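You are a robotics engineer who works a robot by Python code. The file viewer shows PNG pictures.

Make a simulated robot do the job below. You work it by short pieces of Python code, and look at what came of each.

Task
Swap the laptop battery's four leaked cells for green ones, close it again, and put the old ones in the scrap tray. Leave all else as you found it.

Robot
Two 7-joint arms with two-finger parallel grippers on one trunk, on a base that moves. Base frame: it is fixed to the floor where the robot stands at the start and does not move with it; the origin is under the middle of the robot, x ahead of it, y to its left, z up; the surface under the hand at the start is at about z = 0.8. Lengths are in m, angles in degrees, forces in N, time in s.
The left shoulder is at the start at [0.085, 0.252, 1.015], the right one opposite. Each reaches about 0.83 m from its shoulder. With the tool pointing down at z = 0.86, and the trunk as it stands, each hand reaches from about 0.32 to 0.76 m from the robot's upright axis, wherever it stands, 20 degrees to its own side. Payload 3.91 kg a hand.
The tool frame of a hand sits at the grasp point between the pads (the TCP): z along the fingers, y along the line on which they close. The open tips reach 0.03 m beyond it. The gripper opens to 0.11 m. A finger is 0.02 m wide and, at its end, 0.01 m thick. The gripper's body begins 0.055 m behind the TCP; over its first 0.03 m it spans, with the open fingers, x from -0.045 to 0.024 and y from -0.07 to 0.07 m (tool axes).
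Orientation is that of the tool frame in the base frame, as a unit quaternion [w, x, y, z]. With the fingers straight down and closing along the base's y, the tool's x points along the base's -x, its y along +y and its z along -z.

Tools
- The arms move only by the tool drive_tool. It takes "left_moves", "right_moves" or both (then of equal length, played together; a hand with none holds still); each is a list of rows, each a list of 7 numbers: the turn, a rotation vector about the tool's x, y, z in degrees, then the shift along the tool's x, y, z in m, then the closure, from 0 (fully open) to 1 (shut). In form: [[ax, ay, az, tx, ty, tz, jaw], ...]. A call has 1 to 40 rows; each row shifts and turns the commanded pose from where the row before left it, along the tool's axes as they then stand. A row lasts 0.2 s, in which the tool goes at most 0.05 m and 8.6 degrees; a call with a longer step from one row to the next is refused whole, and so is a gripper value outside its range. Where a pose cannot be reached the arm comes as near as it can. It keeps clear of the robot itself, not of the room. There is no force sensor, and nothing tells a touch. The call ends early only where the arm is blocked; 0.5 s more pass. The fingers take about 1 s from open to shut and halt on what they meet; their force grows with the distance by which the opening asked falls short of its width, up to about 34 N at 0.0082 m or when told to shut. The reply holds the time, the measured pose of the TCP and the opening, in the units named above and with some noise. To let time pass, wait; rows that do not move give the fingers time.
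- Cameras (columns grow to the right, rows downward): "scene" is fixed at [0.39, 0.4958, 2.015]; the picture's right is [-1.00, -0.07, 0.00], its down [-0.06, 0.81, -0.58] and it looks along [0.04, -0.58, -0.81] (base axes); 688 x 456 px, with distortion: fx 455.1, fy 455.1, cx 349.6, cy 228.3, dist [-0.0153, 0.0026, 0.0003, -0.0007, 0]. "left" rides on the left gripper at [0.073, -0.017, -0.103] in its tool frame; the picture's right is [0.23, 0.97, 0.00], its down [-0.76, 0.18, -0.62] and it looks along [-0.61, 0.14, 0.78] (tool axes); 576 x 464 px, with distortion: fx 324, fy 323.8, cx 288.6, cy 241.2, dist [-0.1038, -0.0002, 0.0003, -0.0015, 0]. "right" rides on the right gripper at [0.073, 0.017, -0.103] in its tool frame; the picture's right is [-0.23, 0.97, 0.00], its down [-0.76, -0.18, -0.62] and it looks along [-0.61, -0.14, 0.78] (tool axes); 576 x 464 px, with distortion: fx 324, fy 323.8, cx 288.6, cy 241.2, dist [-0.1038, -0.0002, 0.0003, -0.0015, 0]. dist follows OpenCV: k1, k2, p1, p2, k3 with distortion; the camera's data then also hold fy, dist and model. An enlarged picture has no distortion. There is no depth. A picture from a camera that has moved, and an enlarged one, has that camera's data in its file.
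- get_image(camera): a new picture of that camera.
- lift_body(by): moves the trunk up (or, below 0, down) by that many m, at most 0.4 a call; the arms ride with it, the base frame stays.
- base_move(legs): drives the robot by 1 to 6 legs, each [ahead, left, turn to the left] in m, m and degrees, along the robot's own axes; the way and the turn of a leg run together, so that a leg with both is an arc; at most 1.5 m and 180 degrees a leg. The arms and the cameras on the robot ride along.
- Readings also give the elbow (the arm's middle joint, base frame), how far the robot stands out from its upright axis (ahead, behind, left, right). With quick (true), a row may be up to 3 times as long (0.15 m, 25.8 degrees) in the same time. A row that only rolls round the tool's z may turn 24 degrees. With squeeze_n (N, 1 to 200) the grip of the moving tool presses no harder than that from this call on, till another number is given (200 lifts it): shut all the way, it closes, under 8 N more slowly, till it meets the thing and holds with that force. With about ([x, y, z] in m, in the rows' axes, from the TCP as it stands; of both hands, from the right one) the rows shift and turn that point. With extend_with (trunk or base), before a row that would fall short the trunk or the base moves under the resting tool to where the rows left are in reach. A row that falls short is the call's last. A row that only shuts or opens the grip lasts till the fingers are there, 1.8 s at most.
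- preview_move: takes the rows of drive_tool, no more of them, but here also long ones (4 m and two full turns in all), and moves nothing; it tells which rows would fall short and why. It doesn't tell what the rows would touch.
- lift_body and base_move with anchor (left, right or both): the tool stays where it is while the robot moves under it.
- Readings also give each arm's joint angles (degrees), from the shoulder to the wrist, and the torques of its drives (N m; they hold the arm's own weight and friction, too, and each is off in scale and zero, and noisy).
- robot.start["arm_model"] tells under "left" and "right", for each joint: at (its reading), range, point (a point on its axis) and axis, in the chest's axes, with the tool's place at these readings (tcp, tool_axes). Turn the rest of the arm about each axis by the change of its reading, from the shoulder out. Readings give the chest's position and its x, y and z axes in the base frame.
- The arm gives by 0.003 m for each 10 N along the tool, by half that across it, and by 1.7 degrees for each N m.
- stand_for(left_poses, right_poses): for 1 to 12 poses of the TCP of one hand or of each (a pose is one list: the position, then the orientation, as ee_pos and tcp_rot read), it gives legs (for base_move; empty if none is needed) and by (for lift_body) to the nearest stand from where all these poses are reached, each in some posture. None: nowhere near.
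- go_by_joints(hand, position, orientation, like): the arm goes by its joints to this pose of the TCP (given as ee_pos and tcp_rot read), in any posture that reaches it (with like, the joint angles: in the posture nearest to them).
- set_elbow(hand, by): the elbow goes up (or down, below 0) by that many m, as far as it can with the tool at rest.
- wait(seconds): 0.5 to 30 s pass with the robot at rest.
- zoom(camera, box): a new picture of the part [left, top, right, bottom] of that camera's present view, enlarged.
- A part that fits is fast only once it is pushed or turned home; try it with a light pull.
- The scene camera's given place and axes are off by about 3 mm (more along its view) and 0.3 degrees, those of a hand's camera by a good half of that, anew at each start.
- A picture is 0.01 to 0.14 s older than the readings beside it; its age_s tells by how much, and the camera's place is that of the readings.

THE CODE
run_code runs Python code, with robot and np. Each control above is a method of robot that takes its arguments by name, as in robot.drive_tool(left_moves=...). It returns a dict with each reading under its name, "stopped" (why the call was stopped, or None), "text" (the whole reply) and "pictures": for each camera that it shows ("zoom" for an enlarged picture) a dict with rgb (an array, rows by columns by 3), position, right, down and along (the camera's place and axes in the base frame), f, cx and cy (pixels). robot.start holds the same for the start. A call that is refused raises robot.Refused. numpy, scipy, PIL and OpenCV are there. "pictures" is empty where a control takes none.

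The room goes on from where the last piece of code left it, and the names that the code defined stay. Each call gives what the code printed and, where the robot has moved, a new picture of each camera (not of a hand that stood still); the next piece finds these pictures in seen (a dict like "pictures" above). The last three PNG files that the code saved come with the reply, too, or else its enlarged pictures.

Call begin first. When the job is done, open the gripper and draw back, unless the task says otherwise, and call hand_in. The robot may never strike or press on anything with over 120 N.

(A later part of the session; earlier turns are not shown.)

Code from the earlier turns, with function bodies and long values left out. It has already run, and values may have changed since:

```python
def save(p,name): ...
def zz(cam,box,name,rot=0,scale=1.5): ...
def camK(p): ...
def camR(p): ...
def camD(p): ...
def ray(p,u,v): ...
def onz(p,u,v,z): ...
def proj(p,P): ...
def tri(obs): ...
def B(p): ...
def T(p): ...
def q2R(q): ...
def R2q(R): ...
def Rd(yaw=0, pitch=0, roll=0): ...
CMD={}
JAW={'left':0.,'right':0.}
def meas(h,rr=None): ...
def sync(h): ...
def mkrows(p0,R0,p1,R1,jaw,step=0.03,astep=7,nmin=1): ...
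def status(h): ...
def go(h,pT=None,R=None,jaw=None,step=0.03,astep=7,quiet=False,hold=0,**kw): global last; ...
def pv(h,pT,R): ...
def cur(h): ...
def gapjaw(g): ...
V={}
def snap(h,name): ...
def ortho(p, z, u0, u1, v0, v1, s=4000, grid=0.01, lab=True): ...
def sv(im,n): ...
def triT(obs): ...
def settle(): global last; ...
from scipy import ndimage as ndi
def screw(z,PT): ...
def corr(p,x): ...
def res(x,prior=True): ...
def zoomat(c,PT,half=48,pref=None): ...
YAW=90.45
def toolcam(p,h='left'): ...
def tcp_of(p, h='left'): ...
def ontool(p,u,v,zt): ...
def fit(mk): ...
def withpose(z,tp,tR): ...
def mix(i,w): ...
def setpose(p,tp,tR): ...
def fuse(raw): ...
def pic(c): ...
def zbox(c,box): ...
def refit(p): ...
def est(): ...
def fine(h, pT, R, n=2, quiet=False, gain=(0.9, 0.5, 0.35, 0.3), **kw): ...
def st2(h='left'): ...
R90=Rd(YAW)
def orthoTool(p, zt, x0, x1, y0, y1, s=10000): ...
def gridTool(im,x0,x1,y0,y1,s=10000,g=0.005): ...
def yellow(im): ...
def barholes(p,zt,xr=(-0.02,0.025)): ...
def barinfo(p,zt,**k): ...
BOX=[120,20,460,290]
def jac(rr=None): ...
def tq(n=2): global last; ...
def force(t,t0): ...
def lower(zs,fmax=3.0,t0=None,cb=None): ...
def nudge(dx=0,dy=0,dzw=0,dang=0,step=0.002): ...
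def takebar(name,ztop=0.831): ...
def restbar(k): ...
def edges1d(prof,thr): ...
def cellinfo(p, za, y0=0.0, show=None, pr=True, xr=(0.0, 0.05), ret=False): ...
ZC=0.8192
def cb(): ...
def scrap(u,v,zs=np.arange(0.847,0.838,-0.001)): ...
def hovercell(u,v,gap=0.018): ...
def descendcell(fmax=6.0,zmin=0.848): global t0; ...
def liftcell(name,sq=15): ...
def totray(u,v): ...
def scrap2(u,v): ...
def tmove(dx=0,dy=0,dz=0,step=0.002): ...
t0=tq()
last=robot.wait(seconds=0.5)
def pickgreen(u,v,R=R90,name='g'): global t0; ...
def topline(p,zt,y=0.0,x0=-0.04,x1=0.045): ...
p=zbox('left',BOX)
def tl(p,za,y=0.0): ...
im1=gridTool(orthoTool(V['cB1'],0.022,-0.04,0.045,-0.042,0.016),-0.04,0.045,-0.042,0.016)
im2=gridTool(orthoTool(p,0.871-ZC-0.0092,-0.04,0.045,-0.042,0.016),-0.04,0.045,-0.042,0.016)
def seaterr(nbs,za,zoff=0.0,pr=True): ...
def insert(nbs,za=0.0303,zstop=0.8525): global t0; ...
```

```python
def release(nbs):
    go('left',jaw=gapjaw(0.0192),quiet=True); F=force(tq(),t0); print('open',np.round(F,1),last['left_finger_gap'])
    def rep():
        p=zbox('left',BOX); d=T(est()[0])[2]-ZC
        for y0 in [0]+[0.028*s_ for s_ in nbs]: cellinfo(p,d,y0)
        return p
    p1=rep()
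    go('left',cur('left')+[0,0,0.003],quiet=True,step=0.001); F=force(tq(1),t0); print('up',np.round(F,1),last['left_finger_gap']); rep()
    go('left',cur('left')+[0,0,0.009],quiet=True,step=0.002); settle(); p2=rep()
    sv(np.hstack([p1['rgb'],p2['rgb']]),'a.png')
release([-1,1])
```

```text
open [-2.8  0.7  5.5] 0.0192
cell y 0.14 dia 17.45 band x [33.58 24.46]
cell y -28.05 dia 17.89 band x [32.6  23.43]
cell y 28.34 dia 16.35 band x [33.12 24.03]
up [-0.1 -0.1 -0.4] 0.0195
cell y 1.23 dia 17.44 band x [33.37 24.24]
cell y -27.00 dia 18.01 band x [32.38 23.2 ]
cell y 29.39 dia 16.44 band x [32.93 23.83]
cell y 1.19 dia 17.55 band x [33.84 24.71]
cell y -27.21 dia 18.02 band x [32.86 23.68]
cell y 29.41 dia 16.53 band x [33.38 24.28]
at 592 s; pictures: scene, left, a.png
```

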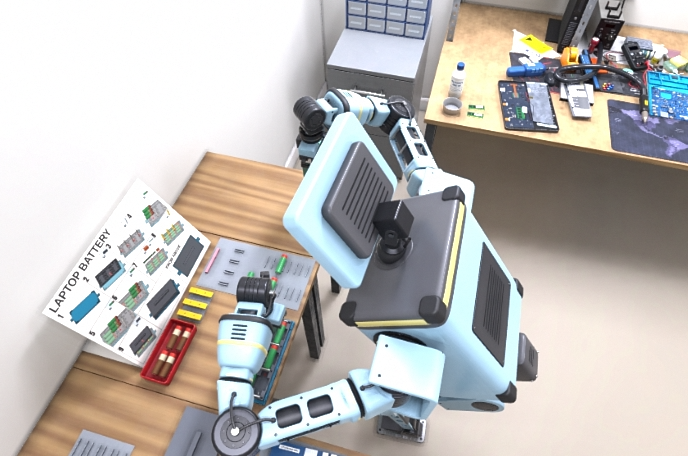

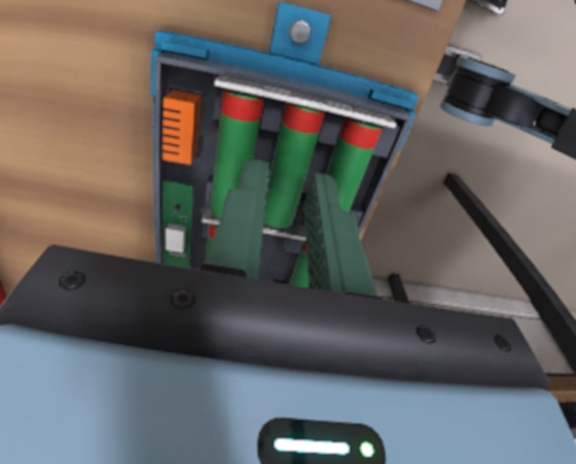

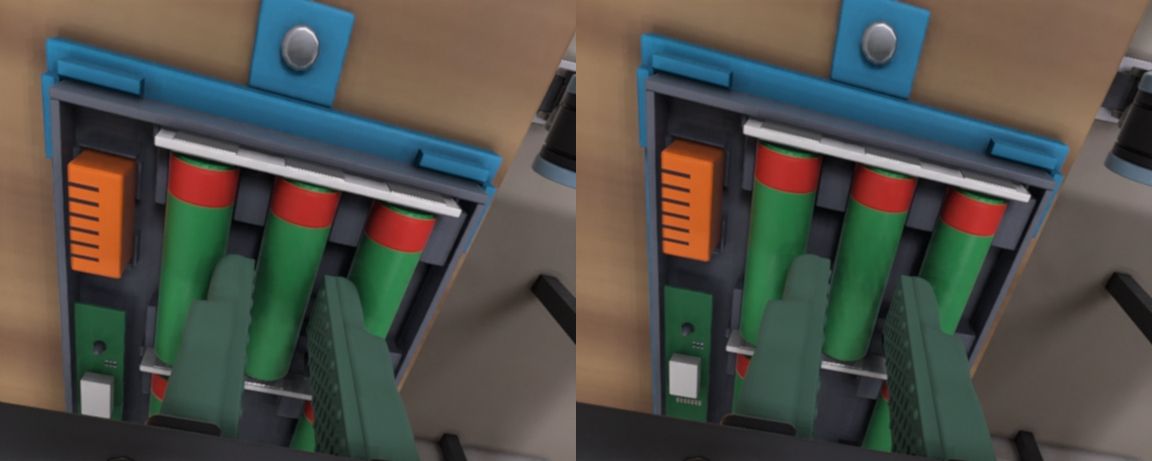

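```python
def presscell(nbs,fmax=8):
    global t0
    go('left',jaw=1.0,quiet=True,squeeze_n=15); settle(); t0=tq(); c=cur('left')
    for z in np.arange(0.861,0.853,-0.001):
        go('left',[c[0],c[1],z],quiet=True); F=force(tq(1),t0); ze=T(est()[0])[2]; p=zbox('left',BOX)
        print('z %.4f est %.4f'%(z,ze),np.round(F,1),[np.round(cellinfo(p,0.0392,y0,pr=False)[2][-1]*1000,2) for y0 in [0]+[0.028*s_ for s_ in nbs]])
        if F[2]>fmax: break
    go('left',[c[0],c[1],0.875],quiet=True,step=0.004); settle()
presscell([-1,1])
go('left',jaw=gapjaw(0.09),quiet=True); settle()
p=zbox('left',[170,40,430,250]); 
sv(gridTool(orthoTool(p,T(p['tcp'][0])[2]-ZC-0.0092,-0.042,0.045,-0.045,0.045),-0.042,0.045,-0.045,0.045),'a.png')
```

```text
z 0.8610 est 0.8620 [ 0.1 -0.3 -0.5] [np.float64(25.74), np.float64(24.73), np.float64(25.34)]
z 0.8600 est 0.8610 [-0.3  0.3 -0.4] [np.float64(25.42), np.float64(24.4), np.float64(25.02)]
z 0.8590 est 0.8599 [-0.1  0.2  0.8] [np.float64(25.06), np.float64(24.05), np.float64(24.66)]
z 0.8580 est 0.8580 [ 0.1 -0.1 -0.3] [np.float64(24.72), np.float64(23.69), np.float64(24.31)]
z 0.8570 est 0.8582 [-0.1  1.3  1.9] [np.float64(24.16), np.float64(23.86), np.float64(24.47)]
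z 0.8560 est 0.8583 [-0.   1.   7.3] [np.float64(23.67), np.float64(23.38), np.float64(23.99)]
z 0.8550 est 0.8583 [-0.1  1.5  6.7] [np.float64(23.67), np.float64(23.38), np.float64(23.99)]
z 0.8540 est 0.8583 [-1.4  3.7  9.6] [np.float64(23.64), np.float64(23.34), np.float64(23.94)]
at 606 s; pictures: scene, left, a.png
```

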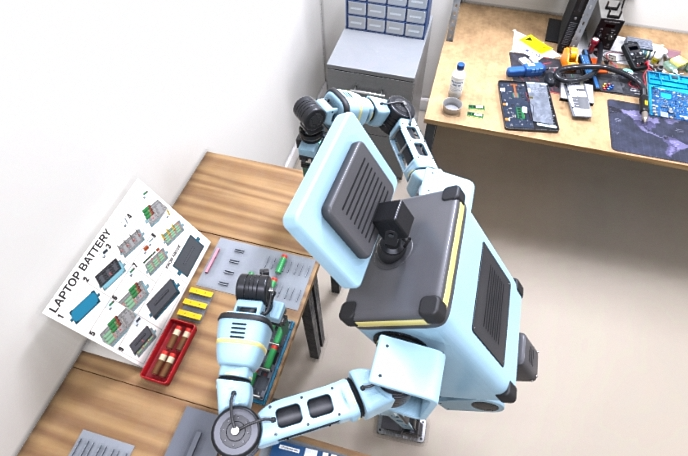

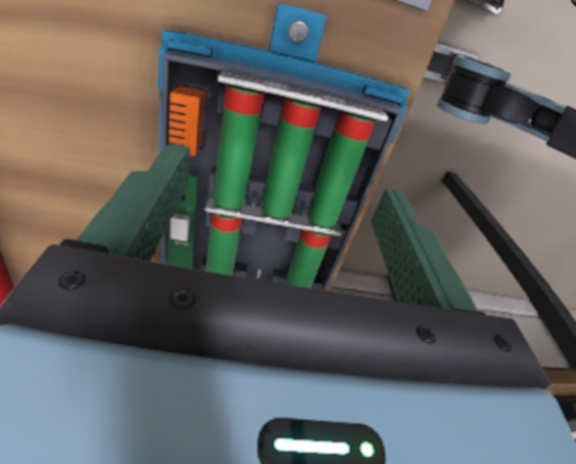

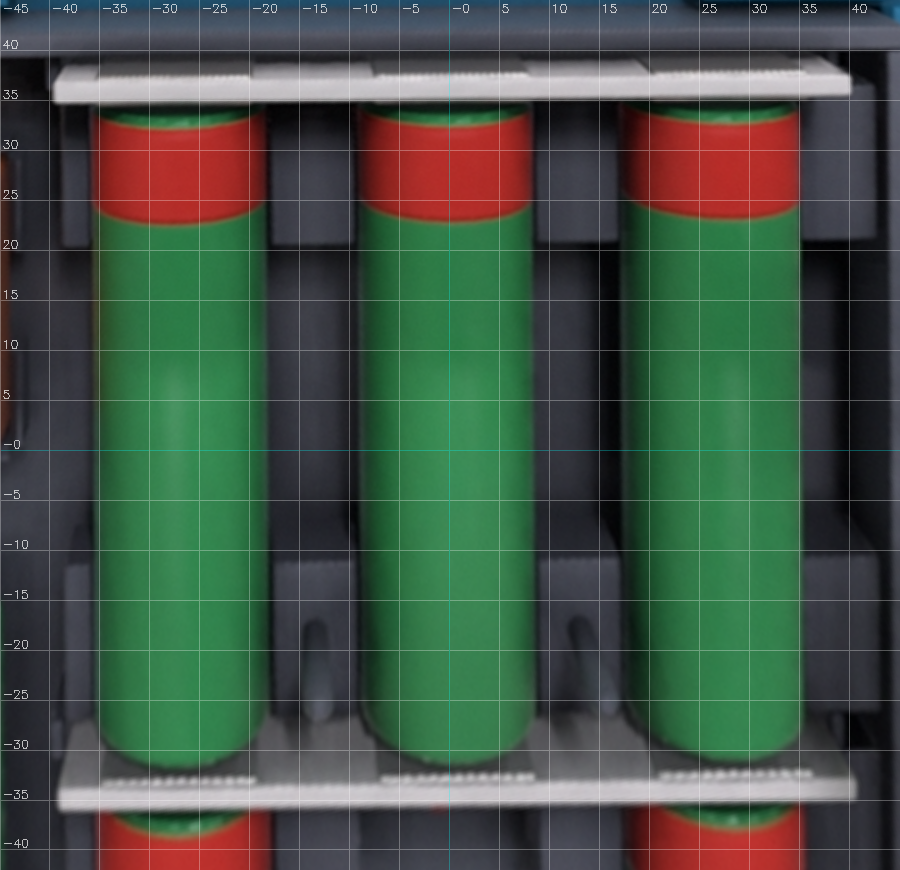

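```python
go('left',cur('left')+[0,0,0.012],quiet=True)
pickgreen(0.6885,0.007,name='g2'); print(tl(V['g22'],0.0312))
def carry(u,v,R=R90):
    go('left',cur('left')+[0,0,0.025],quiet=True,step=0.008)
    go('left',[u,v,0.885],R,quiet=True,step=0.02)
    fine('left',[u,v,0.871],R,n=3)
carry(0.6375,0.2072)
p=zbox('left',BOX); save(p,'b.png'); seaterr([-1,1],0.0298)
```

```text
t=612.3 T [0.6886 0.0077 0.8557] err [ 0.1  0.7 -0.3] rot [-0.09  0.03 -0.16] gap 0.0255 tq [26.58, 0.42, 11.17, -0.66, -0.03, 0.03, -0.01]
cell y 0.89 dia 17.56 band x [32.3  23.16]
cell y 0.89 dia 17.56 band x [32.33 23.2 ]
cell y -0.05 dia 17.47 band x [32.09 22.95]
z errs [ 0.7  0.3 -0.4  0. ]
[ 0.6664 -0.2808  0.1402]
t=621.1 T [0.6885 0.0071 0.8401] err [ 1.2  0.4 -0.5] rot [-0.04  0.04 -0.17] gap 0.0255 tq [27.16, 0.48, 11.24, -0.18, -0.11, 0.04, 0.05]
cell y 0.23 dia 17.63 band x [31.83 22.61]
[ 0.1396 -0.4579  0.0227]
t=623.0 T [0.6877 0.0068 0.8403] err [ 0.5  0.1 -0.2] rot [ 0.35  0.16 -0.08] gap 0.0172 tq [27.12, 0.7, 11.12, -0.41, -0.13, 0.07, 0.01]
cell y 0.23 dia 17.63 band x [31.57 22.36]
0.0172 cell y 0.18 dia 17.73 band x [31.57 22.36]
0.0172 cell y 0.13 dia 17.63 band x [31.57 22.36]
[(33.92, 10.0), (31.57, 9.5), (21.97, 7.6), (-32.08, 1.7)]
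t=634.2 T [0.6378 0.2088 0.8706] err [ 0.3  1.6 -0.4] rot [-0.15 -0.02 -0.19] gap 0.0172 tq [21.44, 0.18, 10.11, -0.53, -0.1, 0.06, 0.05]
held y 0.13 x 22.64  ex [1.79 1.88] ey [-0.51 -0.12]
at 634 s; pictures: scene, left, a.png, b.png
```

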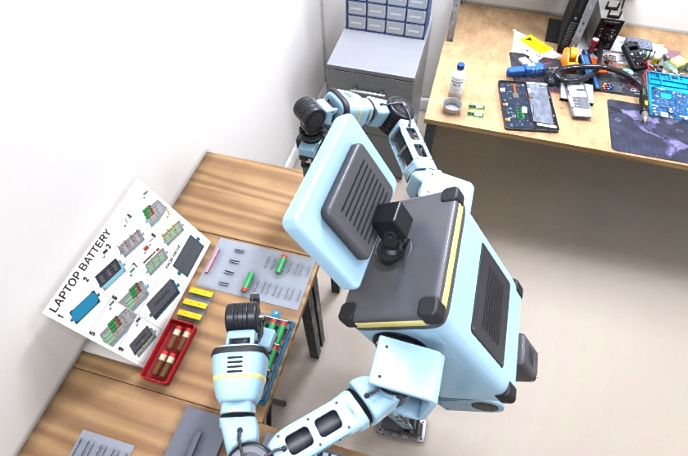

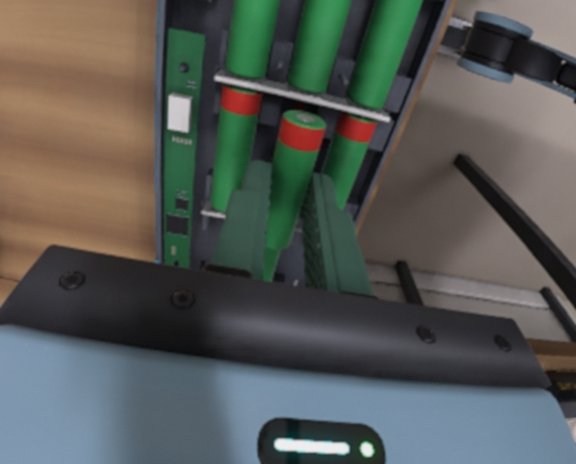

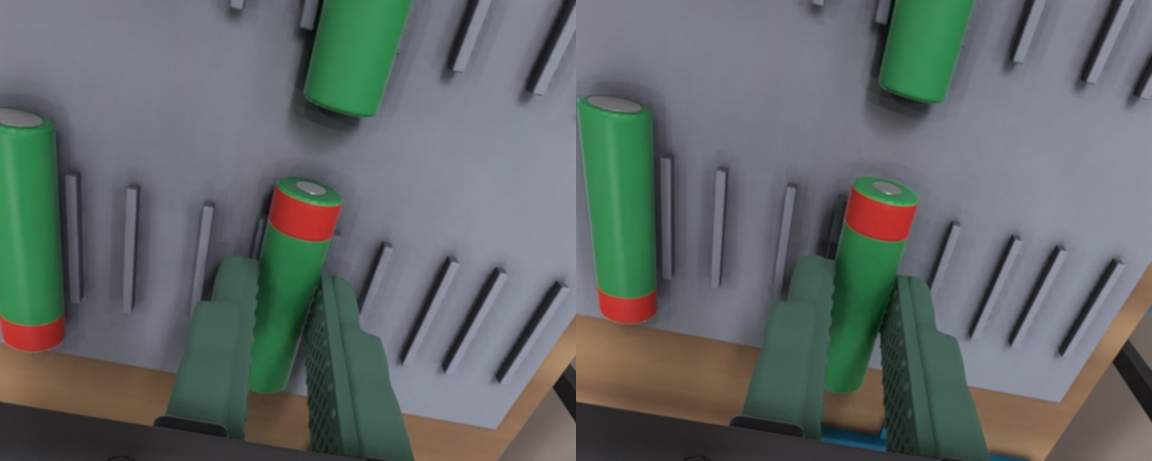

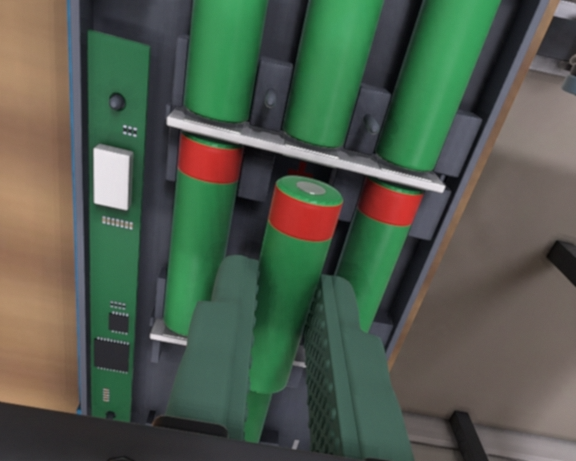

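```python
insert([-1,1],za=0.0297,zstop=0.8527)
```

```text
held y 0.08 x 22.67  ex [1.89 1.98] ey [-0.51 -0.17] 
held y 0.03 x 22.67  ex [0.01 0.1 ] ey [0.09 0.38] 
held y 0.03 x 22.68  ex [0.07 0.17] ey [0.64 1.18] z 0.8695 est 0.8696 F [-0.7  0.5 -0.7] 0.0172
held y 0.03 x 22.67  ex [-0.35 -0.25] ey [-0.31  0.32] z 0.8680 est 0.8678 F [ 0.1 -0.1 -0.5] 0.0172
held y 0.03 x 22.67  ex [-0.18 -0.08] ey [-0.26  0.17] z 0.8665 est 0.8662 F [-0.3 -0.  -0.6] 0.0172
held y 0.03 x 22.68  ex [-0.06  0.04] ey [-0.26  0.12] z 0.8650 est 0.8655 F [0.3 0.2 0.4] 0.0172
held y -0.02 x 22.67  ex [0.05 0.17] ey [-0.31  0.33] z 0.8635 est 0.8643 F [-0.1  0.1  1.1] 0.0172
held y -0.02 x 22.68  ex [-0.15 -0.05] ey [-0.21  0.32] z 0.8620 est 0.8626 F [-0.6  0.5  0.9] 0.0172
held y -0.12 x 22.67  ex [-0.01  0.09] ey [-0.25  0.32] z 0.8605 est 0.8607 F [-0.1  0.3 -0.8] 0.0172
held y -0.12 x 22.67  ex [0.12 0.22] ey [-0.15  0.11] z 0.8590 est 0.8598 F [0.1 0.3 0.3] 0.0172
held y -0.12 x 22.67  ex [0.02 0.12] ey [-0.1   0.21] z 0.8575 est 0.8579 F [0.  0.5 0.2] 0.0172
held y -0.12 x 22.68  ex [-0.1  0. ] ey [-0.    0.35] z 0.8560 est 0.8560 F [ 0.1 -0.1  0.4] 0.0172
held y 0.03 x 22.68  ex [-0.25 -0.15] ey [-0.95 -0.7 ] z 0.8545 est 0.8557 F [-0.   0.  -0.4] 0.0172
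held y 0.03 x 22.68  ex [-0.12 -0.01] ey [0.1 0.7] z 0.8530 est 0.8536 F [ 0.5  0.1 -1. ] 0.0172
held y -0.03 x 22.68  ex [0.18 0.27] ey [0.25 0.35] z 0.8523 est 0.8536 F [-0.1  0.8 -0.1] 0.0172
mean zerr 0.0004482501457885757
at 650 s; pictures: scene, left, a.png
```

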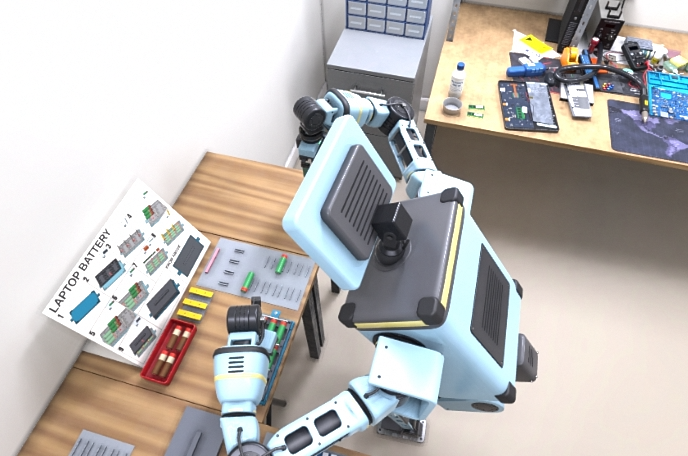

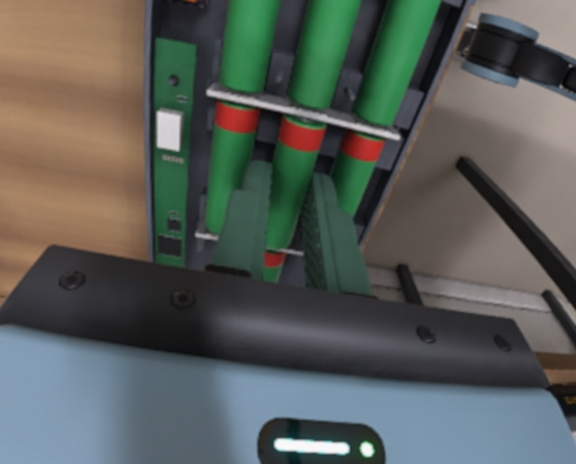

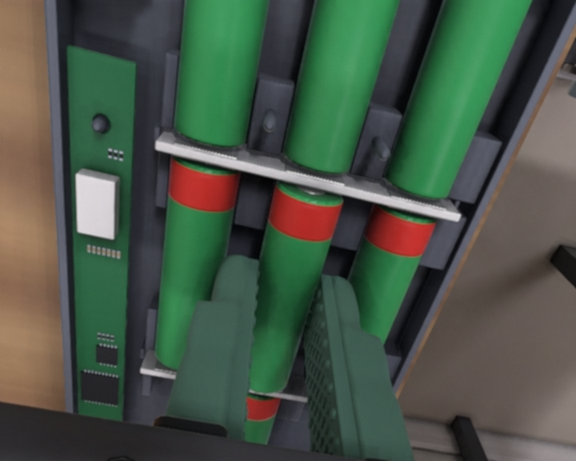

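```python
release([-1,1]); presscell([-1,1])
def check(name='b.png'):
    go('left',jaw=gapjaw(0.09),quiet=True); settle()
    p=zbox('left',[120,30,450,260])
    sv(gridTool(orthoTool(p,T(p['tcp'][0])[2]-ZC-0.0092,-0.042,0.045,-0.045,0.045),-0.042,0.045,-0.045,0.045),name)
check()
```

```text
open [0.1 0.5 3.6] 0.0188
cell y 0.23 dia 17.64 band x [32.45 23.33]
cell y -27.90 dia 17.79 band x [31.81 22.66]
cell y 28.39 dia 16.43 band x [32.22 23.12]
up [0.4 0.8 1.2] 0.0189
cell y 0.88 dia 17.34 band x [32.71 23.63]
cell y -27.35 dia 17.71 band x [32.07 22.95]
cell y 28.95 dia 16.16 band x [32.51 23.42]
cell y 0.74 dia 17.66 band x [32.19 23.09]
cell y -27.46 dia 17.72 band x [31.55 22.43]
cell y 28.96 dia 16.44 band x [31.98 22.88]
z 0.8610 est 0.8615 [ 0.2  0.1 -0.5] [np.float64(24.09), np.float64(23.43), np.float64(23.89)]
z 0.8600 est 0.8598 [-0.  -0.5  0.2] [np.float64(23.76), np.float64(23.1), np.float64(23.56)]
z 0.8590 est 0.8595 [ 0.4 -0.1  0.4] [np.float64(23.41), np.float64(22.74), np.float64(23.2)]
z 0.8580 est 0.8580 [ 0.3 -0.6  0.3] [np.float64(23.06), np.float64(22.38), np.float64(22.84)]
z 0.8570 est 0.8582 [-0.4  0.9  4.8] [np.float64(23.1), np.float64(22.9), np.float64(23.32)]
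z 0.8560 est 0.8581 [-0.9  0.6  6.7] [np.float64(23.08), np.float64(22.9), np.float64(23.3)]
z 0.8550 est 0.8581 [-0.5  0.9  9.5] [np.float64(23.07), np.float64(22.89), np.float64(23.28)]
at 669 s; pictures: scene, left, a.png, b.png
```

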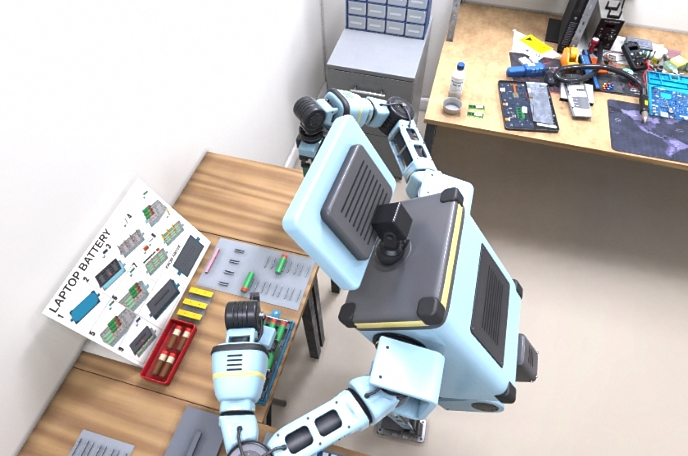

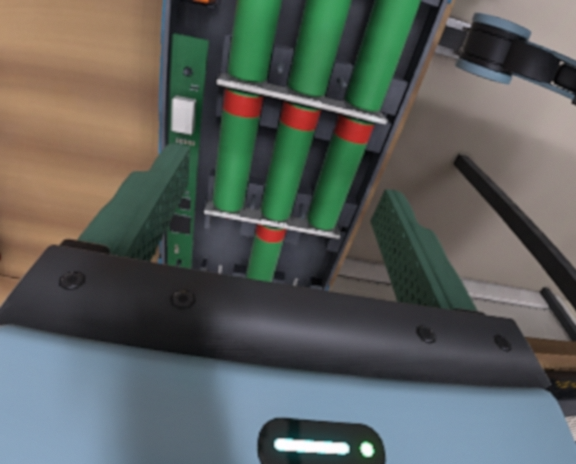

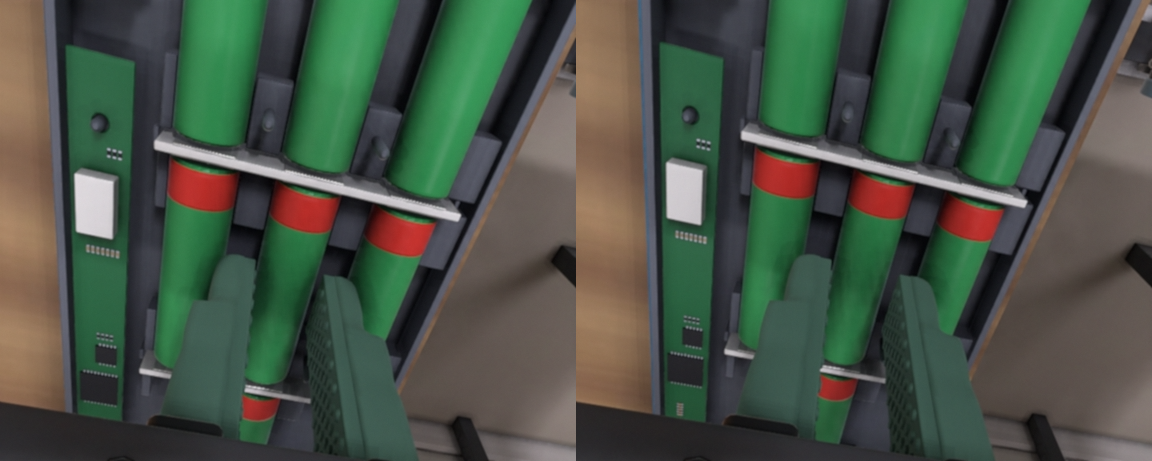

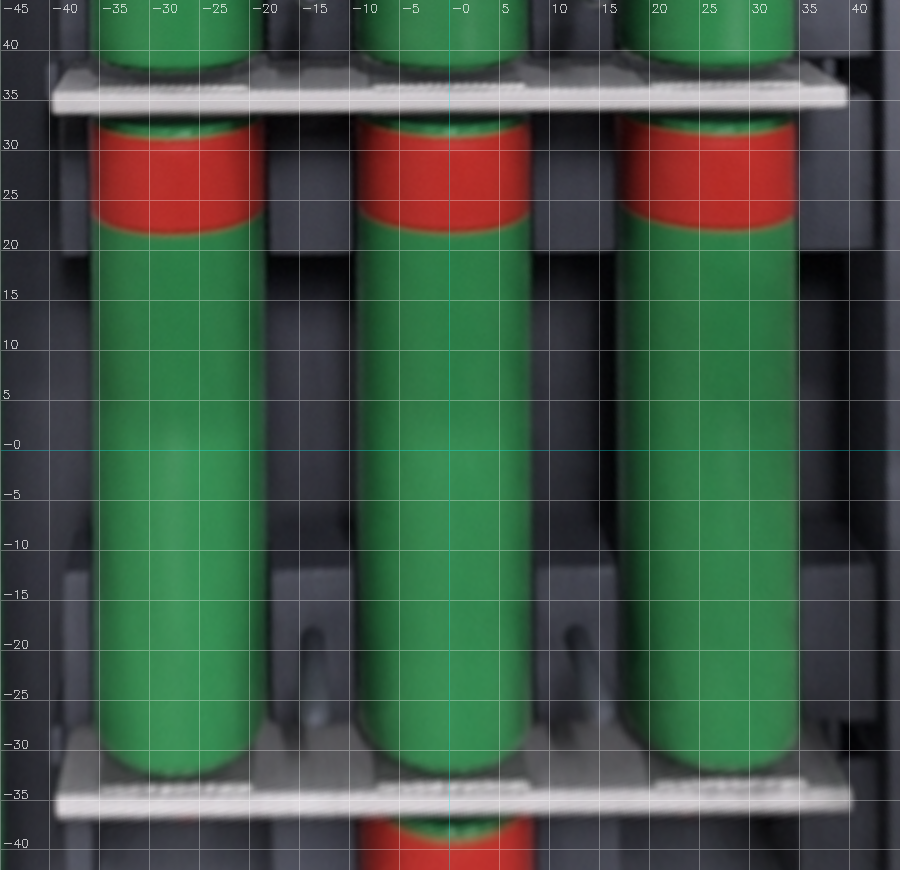

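```python
go('left',cur('left')+[0,0,0.012],quiet=True)
pickgreen(0.6875,-0.078,name='g4'); print(tl(V['g42'],0.0312))
carry(0.609,0.2765)
p=zbox('left',BOX); save(p,'b.png'); seaterr([-1],0.0295)
```

```text
t=675.8 T [ 0.6882 -0.0785  0.856 ] err [ 0.7 -0.5  0. ] rot [-0.06 -0.36  0.01] gap 0.0254 tq [27.05, 1.03, 10.73, -0.11, -0.11, 0.04, 0.01]
cell y 1.64 dia 17.65 band x [32.28 23.11]
cell y 0.44 dia 17.66 band x [33.   23.84]
z errs [-0.6  0.4  0.3 -0. ]
[ 0.1012  0.1298 -0.2591]
t=683.7 T [ 0.6867 -0.0765  0.8412] err [0.4 1.6 0.6] rot [ 0.03 -0.47 -0.02] gap 0.0254 tq [26.62, 0.69, 10.96, -0.24, -0.1, -0.01, 0.06]
cell y 0.43 dia 17.63 band x [33.27 24.08]
[ 0.0855 -0.2035 -0.1906]
t=685.8 T [ 0.688  -0.0781  0.8407] err [ 1.7 -0.   0. ] rot [ 0.43  0.19 -0.03] gap 0.0169 tq [27.17, 0.94, 11.1, -0.61, -0.13, 0.06, 0.03]
cell y 0.08 dia 17.73 band x [32.77 23.6 ]
0.0169 cell y 0.03 dia 17.64 band x [32.77 23.6 ]
0.0169 cell y 0.03 dia 17.64 band x [32.77 23.6 ]
[(35.07, 9.2), (32.77, 9.5), (23.22, 7.5), (-30.52, 2.6)]
t=698.5 T [0.6081 0.2767 0.8711] err [-0.9  0.2  0.1] rot [-0.19 -0.13 -0.11] gap 0.0171 tq [17.28, 0.15, 9.66, -0.36, -0.13, 0.07, 0.06]
held y -0.12 x 23.98  ex [-0.45] ey [-1.11]
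at 699 s; pictures: scene, left, a.png, b.png
```

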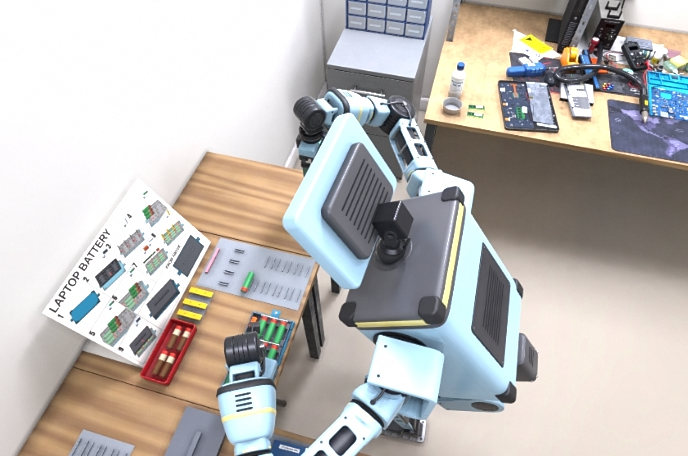

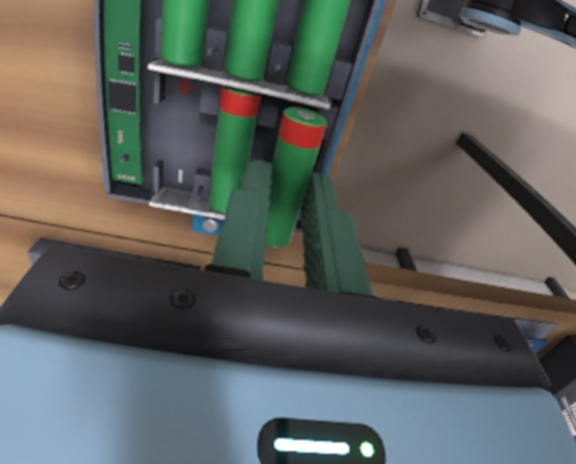

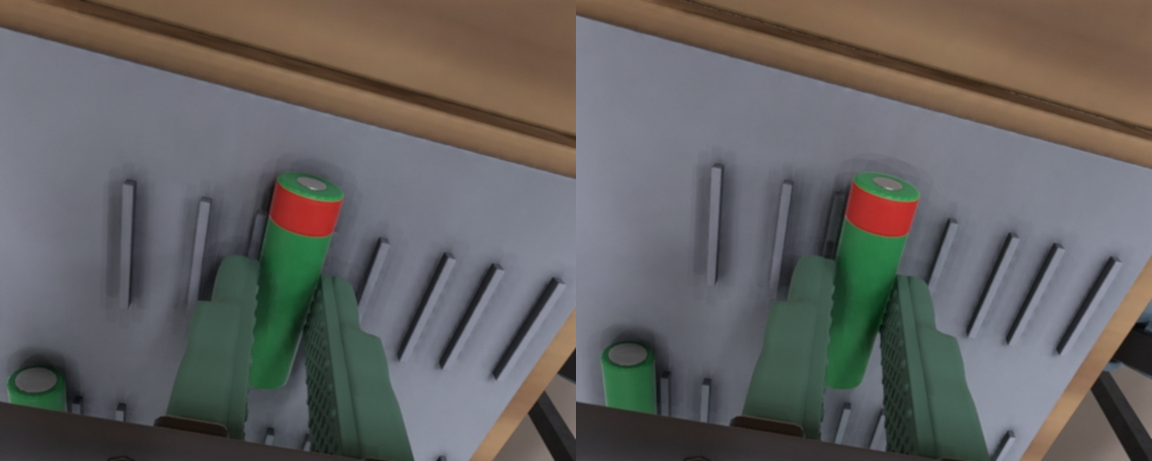

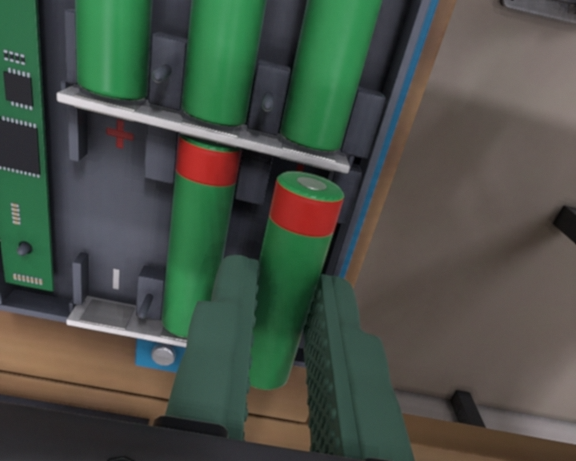

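```python
insert([-1],za=0.0296,zstop=0.8530)
```

```text
held y -0.07 x 23.94  ex [-0.44] ey [-1.16] 
held y -0.07 x 23.93  ex [-0.21] ey [-0.16] 
held y -0.17 x 23.94  ex [-1.07] ey [0.14] z 0.8695 est 0.8697 F [-0.2 -0.3 -0.2] 0.0171
held y -0.02 x 23.94  ex [0.93] ey [-0.46] z 0.8680 est 0.8685 F [-0.5 -0.3  0.6] 0.0171
held y -0.17 x 23.95  ex [0.25] ey [-0.31] z 0.8665 est 0.8676 F [-0.1 -1.   0.4] 0.0171
held y -0.17 x 23.94  ex [0.39] ey [-0.26] z 0.8650 est 0.8653 F [-0.3 -0.5 -0.1] 0.0171
held y -0.17 x 23.94  ex [0.27] ey [-0.21] z 0.8635 est 0.8641 F [-0.5 -0.2 -1.2] 0.0171
held y -0.27 x 23.95  ex [0.16] ey [-0.01] z 0.8620 est 0.8621 F [ 0.  -0.2 -0.1] 0.0171
held y -0.22 x 23.95  ex [-0.46] ey [0.14] z 0.8605 est 0.8602 F [-0.2 -0.6 -0.3] 0.0171
held y -0.22 x 23.95  ex [-0.5] ey [0.25] z 0.8590 est 0.8586 F [ 0.1 -0.2 -0.3] 0.0171
held y -0.17 x 23.94  ex [0.61] ey [-0.05] z 0.8575 est 0.8573 F [-0.2  0.   0.4] 0.0171
held y -0.17 x 23.95  ex [0.09] ey [0.35] z 0.8560 est 0.8577 F [-0.5 -0.4  0.2] 0.0171
held y -0.17 x 23.95  ex [-0.14] ey [0.3] z 0.8545 est 0.8544 F [ 0.1 -0.6 -0.1] 0.0171
held y -0.07 x 23.94  ex [0.02] ey [0.25] z 0.8530 est 0.8539 F [ 0.2 -0.3  0.4] 0.0171
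held y -0.02 x 23.95  ex [-0.26] ey [0.25] z 0.8527 est 0.8524 F [-0.2 -0.7 -0.3] 0.0171
mean zerr 0.0002621627333435702
at 715 s; pictures: scene, left, a.png
```

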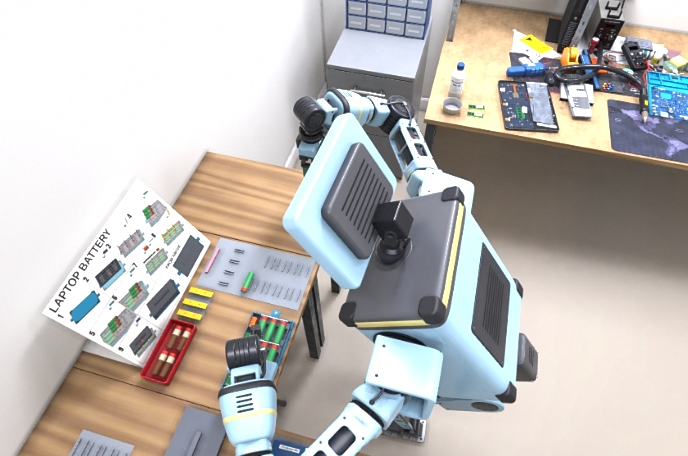

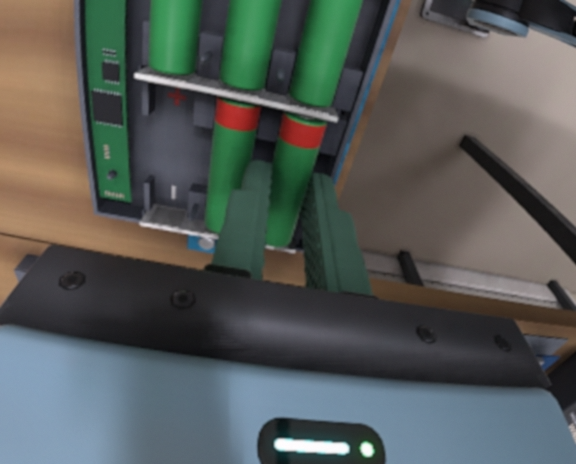

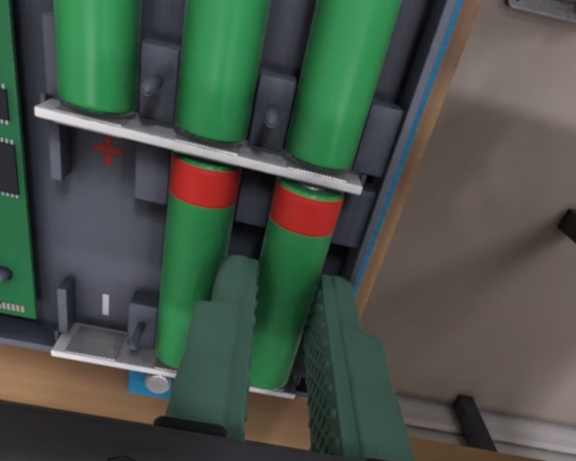

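```python
release([-1]); presscell([-1]); check()
go('left',[0.66,0.25,0.91],quiet=True,jaw=gapjaw(0.026))
go('left',[0.762,0.008,0.91],quiet=True); print(last['left_joint angles'])
for sgn in (1,-1):
    rows=[[0,0,sgn*7.5,0,0,0,JAW['left']]]*24+[[0,0,0,0,0,0.035,JAW['left']]]*2
    print(sgn,robot.preview_move(left_moves=rows)['text'])
```

```text
open [-0.2 -0.7  1.3] 0.0185
cell y -0.66 dia 17.26 band x [32.49 23.3 ]
cell y -28.50 dia 17.79 band x [32.3  23.09]
up [-0.5 -0.1  0.9] 0.0185
cell y -0.61 dia 17.17 band x [32.77 23.62]
cell y -28.55 dia 17.69 band x [32.58 23.4 ]
cell y -0.50 dia 17.38 band x [32.74 23.61]
cell y -28.21 dia 17.81 band x [32.56 23.4 ]
z 0.8610 est 0.8618 [0.  0.2 0.2] [np.float64(25.34), np.float64(25.12)]
z 0.8600 est 0.8599 [-0.1  0.5  1.8] [np.float64(24.06), np.float64(23.85)]
z 0.8590 est 0.8591 [-0.2  0.4  0.1] [np.float64(23.94), np.float64(23.72)]
z 0.8580 est 0.8587 [ 0.5 -0.  -0.4] [np.float64(23.55), np.float64(23.33)]
z 0.8570 est 0.8585 [1.9 0.8 3.6] [np.float64(23.24), np.float64(23.06)]
z 0.8560 est 0.8585 [0.8 0.7 6.9] [np.float64(23.2), np.float64(23.02)]
z 0.8550 est 0.8584 [ 0.5  1.2 10.9] [np.float64(23.19), np.float64(23.01)]
[129.1, 10.8, -82.5, 77.1, -87.3, 99.0, -22.6]
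1 left hand would fall short: row 21, 22, 23, 24 (row 21: joint 7 at its end (1 is at the shoulder); short by 0.0 m and 8.0 degrees; another posture of the arm reaches the last pose; with extend_with the robot looks for a place from which the rows are in reach)
-1 every row is in reach
at 737 s; pictures: scene, left, a.png, b.png
```

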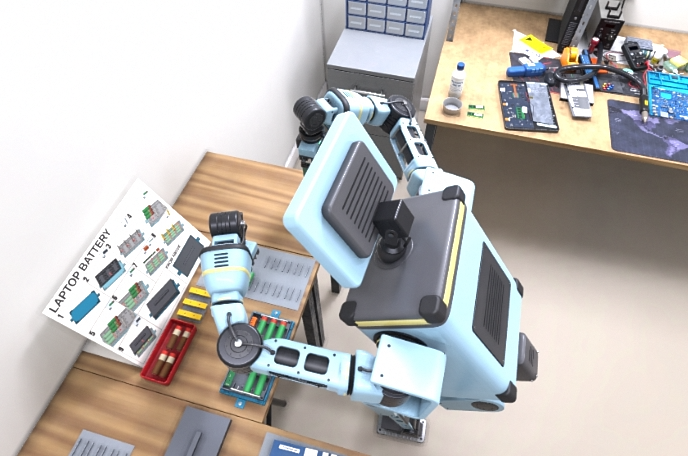

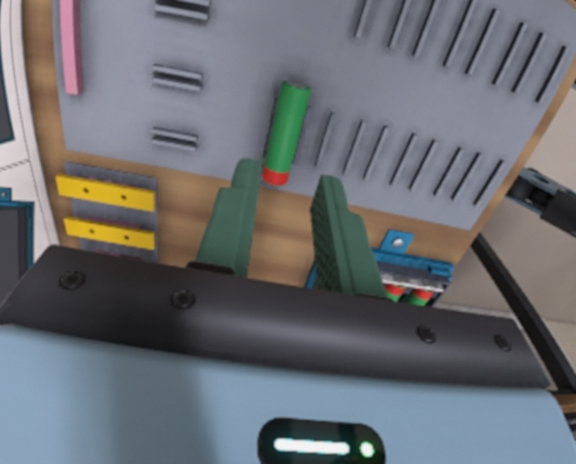

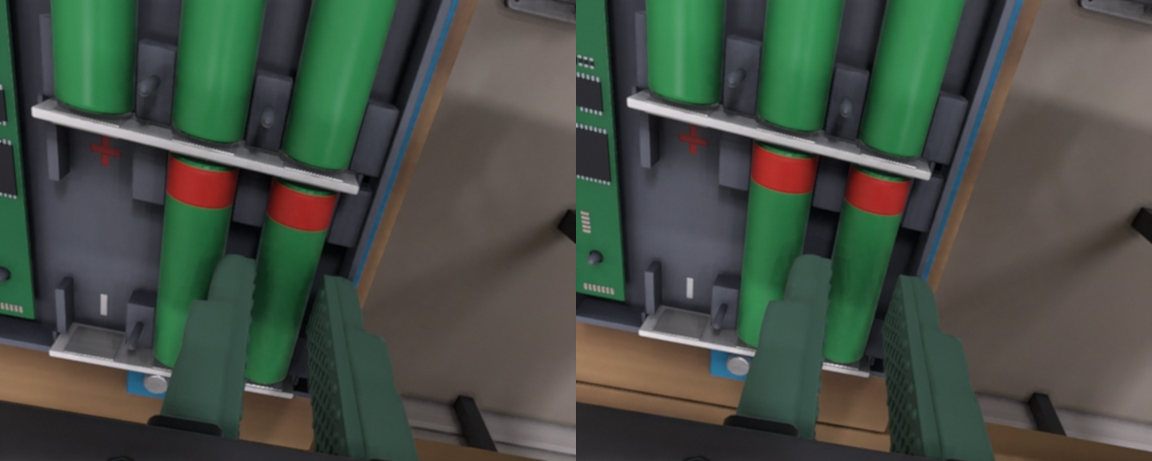

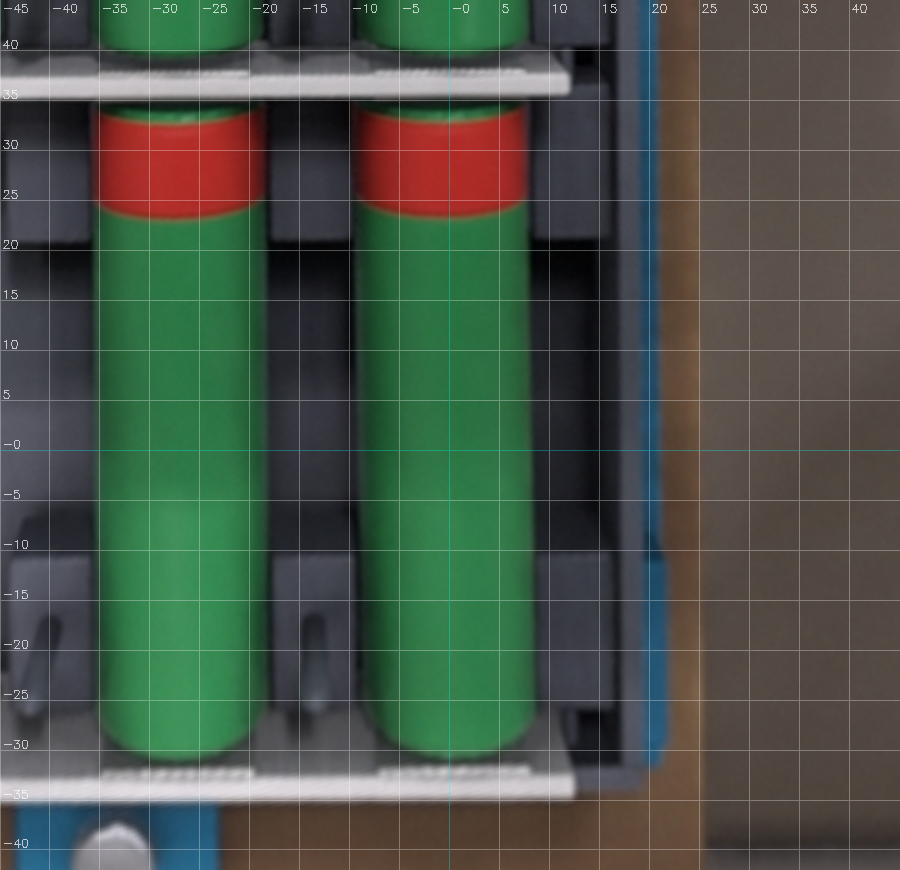

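```python
go('left',None,Rd(YAW+90),quiet=True); go('left',None,Rd(YAW+180),quiet=True); print(last['left_joint angles'])
pickgreen(0.7625,0.0075,R=Rd(YAW+180),name='g1'); print(tl(V['g12'],0.0312),last['left_joint angles'])
```

```text
[132.6, 11.5, -86.8, 77.5, -83.4, 96.1, 157.1]
t=747.8 T [0.7622 0.0075 0.8566] err [-0.3 -0.   0.6] rot [0.02 0.11 0.12] gap 0.0261 tq [29.97, 0.85, 11.02, -0.2, -0.14, 0.12, -0.05]
cell y -0.65 dia 17.48 band x [30.51 21.36]
cell y 0.14 dia 17.47 band x [31.79 22.63]
z errs [-0.4  0.1  0.4  0.3]
[ 0.2789  0.0561 -0.2789]
t=755.9 T [0.7621 0.0064 0.8399] err [ 0.2  0.2 -0.7] rot [0.01 0.08 0.12] gap 0.0261 tq [29.88, 0.43, 10.33, -0.5, -0.08, 0.03, 0.05]
cell y 0.28 dia 17.53 band x [31.5  22.27]
[-0.0892 -0.0189 -0.6901]
t=757.9 T [0.7621 0.0064 0.8397] err [ 0.1  0.3 -0.9] rot [0.   0.08 0.12] gap 0.0173 tq [30.12, 0.31, 10.59, -0.71, -0.06, 0.07, 0.06]
cell y 0.18 dia 17.54 band x [31.41 22.13]
0.0173 cell y 0.13 dia 17.63 band x [31.4  22.13]
0.0173 cell y 0.08 dia 17.54 band x [31.39 22.14]
[(34.07, 3.3), (31.38, 6.3), (21.68, 5.4), (-32.52, 3.2)] [128.0, 11.3, -89.4, 78.3, -87.2, 92.0, 157.8]
at 761 s; pictures: scene, left, a.png
```

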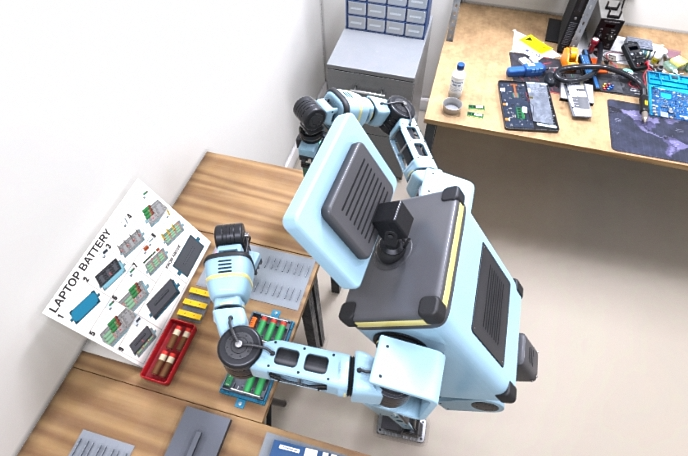

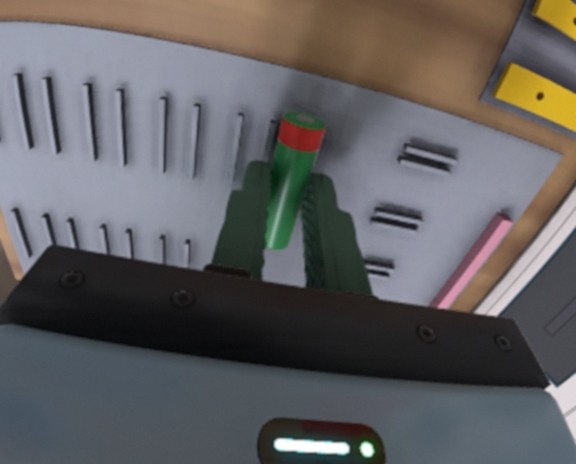

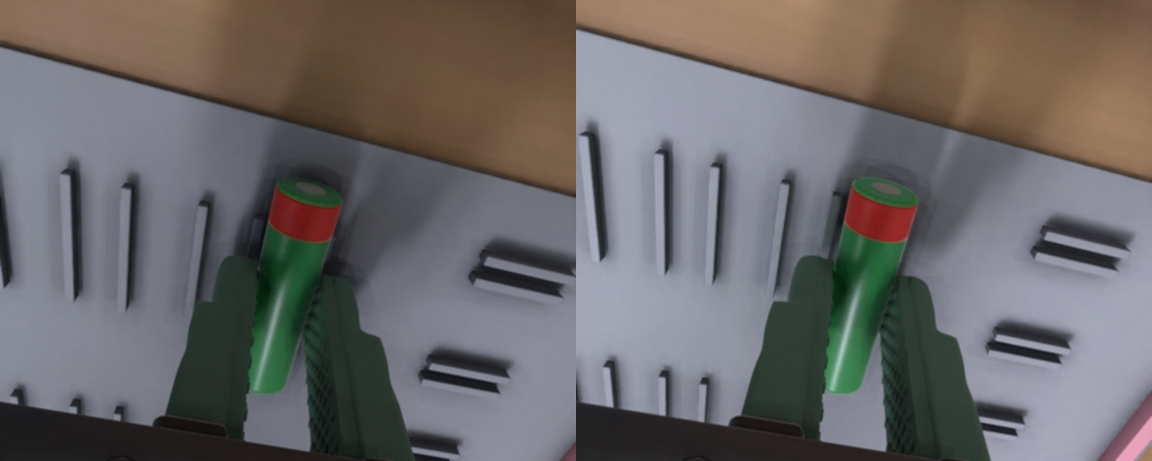

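```python
go('left',cur('left')+[0,0,0.035],quiet=True,step=0.008)
go('left',None,Rd(YAW+90),quiet=True,astep=6); go('left',None,R90,quiet=True,astep=6); print(last['left_joint angles'],last['left_finger_gap'])
go('left',[0.6648,0.278,0.885],R90,quiet=True,step=0.02)
fine('left',[0.6648,0.278,0.871],R90,n=3)
save(zbox('left',BOX),'b.png')
insert([1],za=0.0288,zstop=0.8525)
```

```text
[127.4, 11.1, -84.4, 77.9, -88.7, 96.6, -22.6] 0.0173
t=777.0 T [0.6653 0.2777 0.8705] err [ 0.5 -0.3 -0.5] rot [-0.19 -0.04 -0.02] gap 0.0173 tq [20.6, 0.28, 10.74, -0.16, -0.06, 0.01, 0.02]
held y -0.17 x 22.85  ex [1.22] ey [0.28] 
held y -0.17 x 22.86  ex [0.83] ey [-0.68] 
held y -0.17 x 22.86  ex [-0.07] ey [-0.48] 
held y -0.12 x 22.86  ex [-0.09] ey [-0.37] 
held y -0.17 x 22.85  ex [0.85] ey [-0.42] z 0.8695 est 0.8691 F [ 0.4  0.5 -0.1] 0.0173
held y -0.17 x 22.85  ex [0.04] ey [-0.37] z 0.8680 est 0.8696 F [ 0.5 -0.2 -0.9] 0.0173
held y -0.22 x 22.85  ex [0.67] ey [-0.38] z 0.8665 est 0.8676 F [ 0.2  0.3 -0.5] 0.0173
held y -0.17 x 22.85  ex [0.41] ey [-0.03] z 0.8650 est 0.8653 F [ 0.4 -0.  -0.6] 0.0173
held y -0.17 x 22.85  ex [-0.49] ey [0.17] z 0.8635 est 0.8649 F [-0.   0.3  0.3] 0.0173
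held y -0.17 x 22.85  ex [-0.37] ey [0.07] z 0.8620 est 0.8632 F [-0.2 -0.3  0. ] 0.0173
held y -0.22 x 22.85  ex [0.21] ey [0.22] z 0.8605 est 0.8614 F [ 0.1  0.  -0.9] 0.0173
held y -0.12 x 22.86  ex [0.32] ey [0.06] z 0.8590 est 0.8596 F [ 0.4 -0.8 -0.1] 0.0173
held y -0.12 x 22.86  ex [0.3] ey [0.16] z 0.8575 est 0.8574 F [ 0.1 -0.4 -0.3] 0.0173
held y -0.07 x 22.86  ex [0.2] ey [-0.84] z 0.8560 est 0.8571 F [0.2 0.3 1.2] 0.0173
held y -0.02 x 22.85  ex [0.29] ey [0.35] z 0.8545 est 0.8550 F [ 0.5 -0.1 -0.1] 0.0173
held y 0.03 x 22.85  ex [0.2] ey [-0.65] z 0.8530 est 0.8540 F [ 0.2 -0.2  0.4] 0.0173
held y -0.02 x 22.86  ex [0.42] ey [0.34] z 0.8519 est 0.8534 F [ 0.5 -0.1  0.3] 0.0173
mean zerr 0.0006660020443471196
at 796 s; pictures: scene, left, b.png, a.png
```

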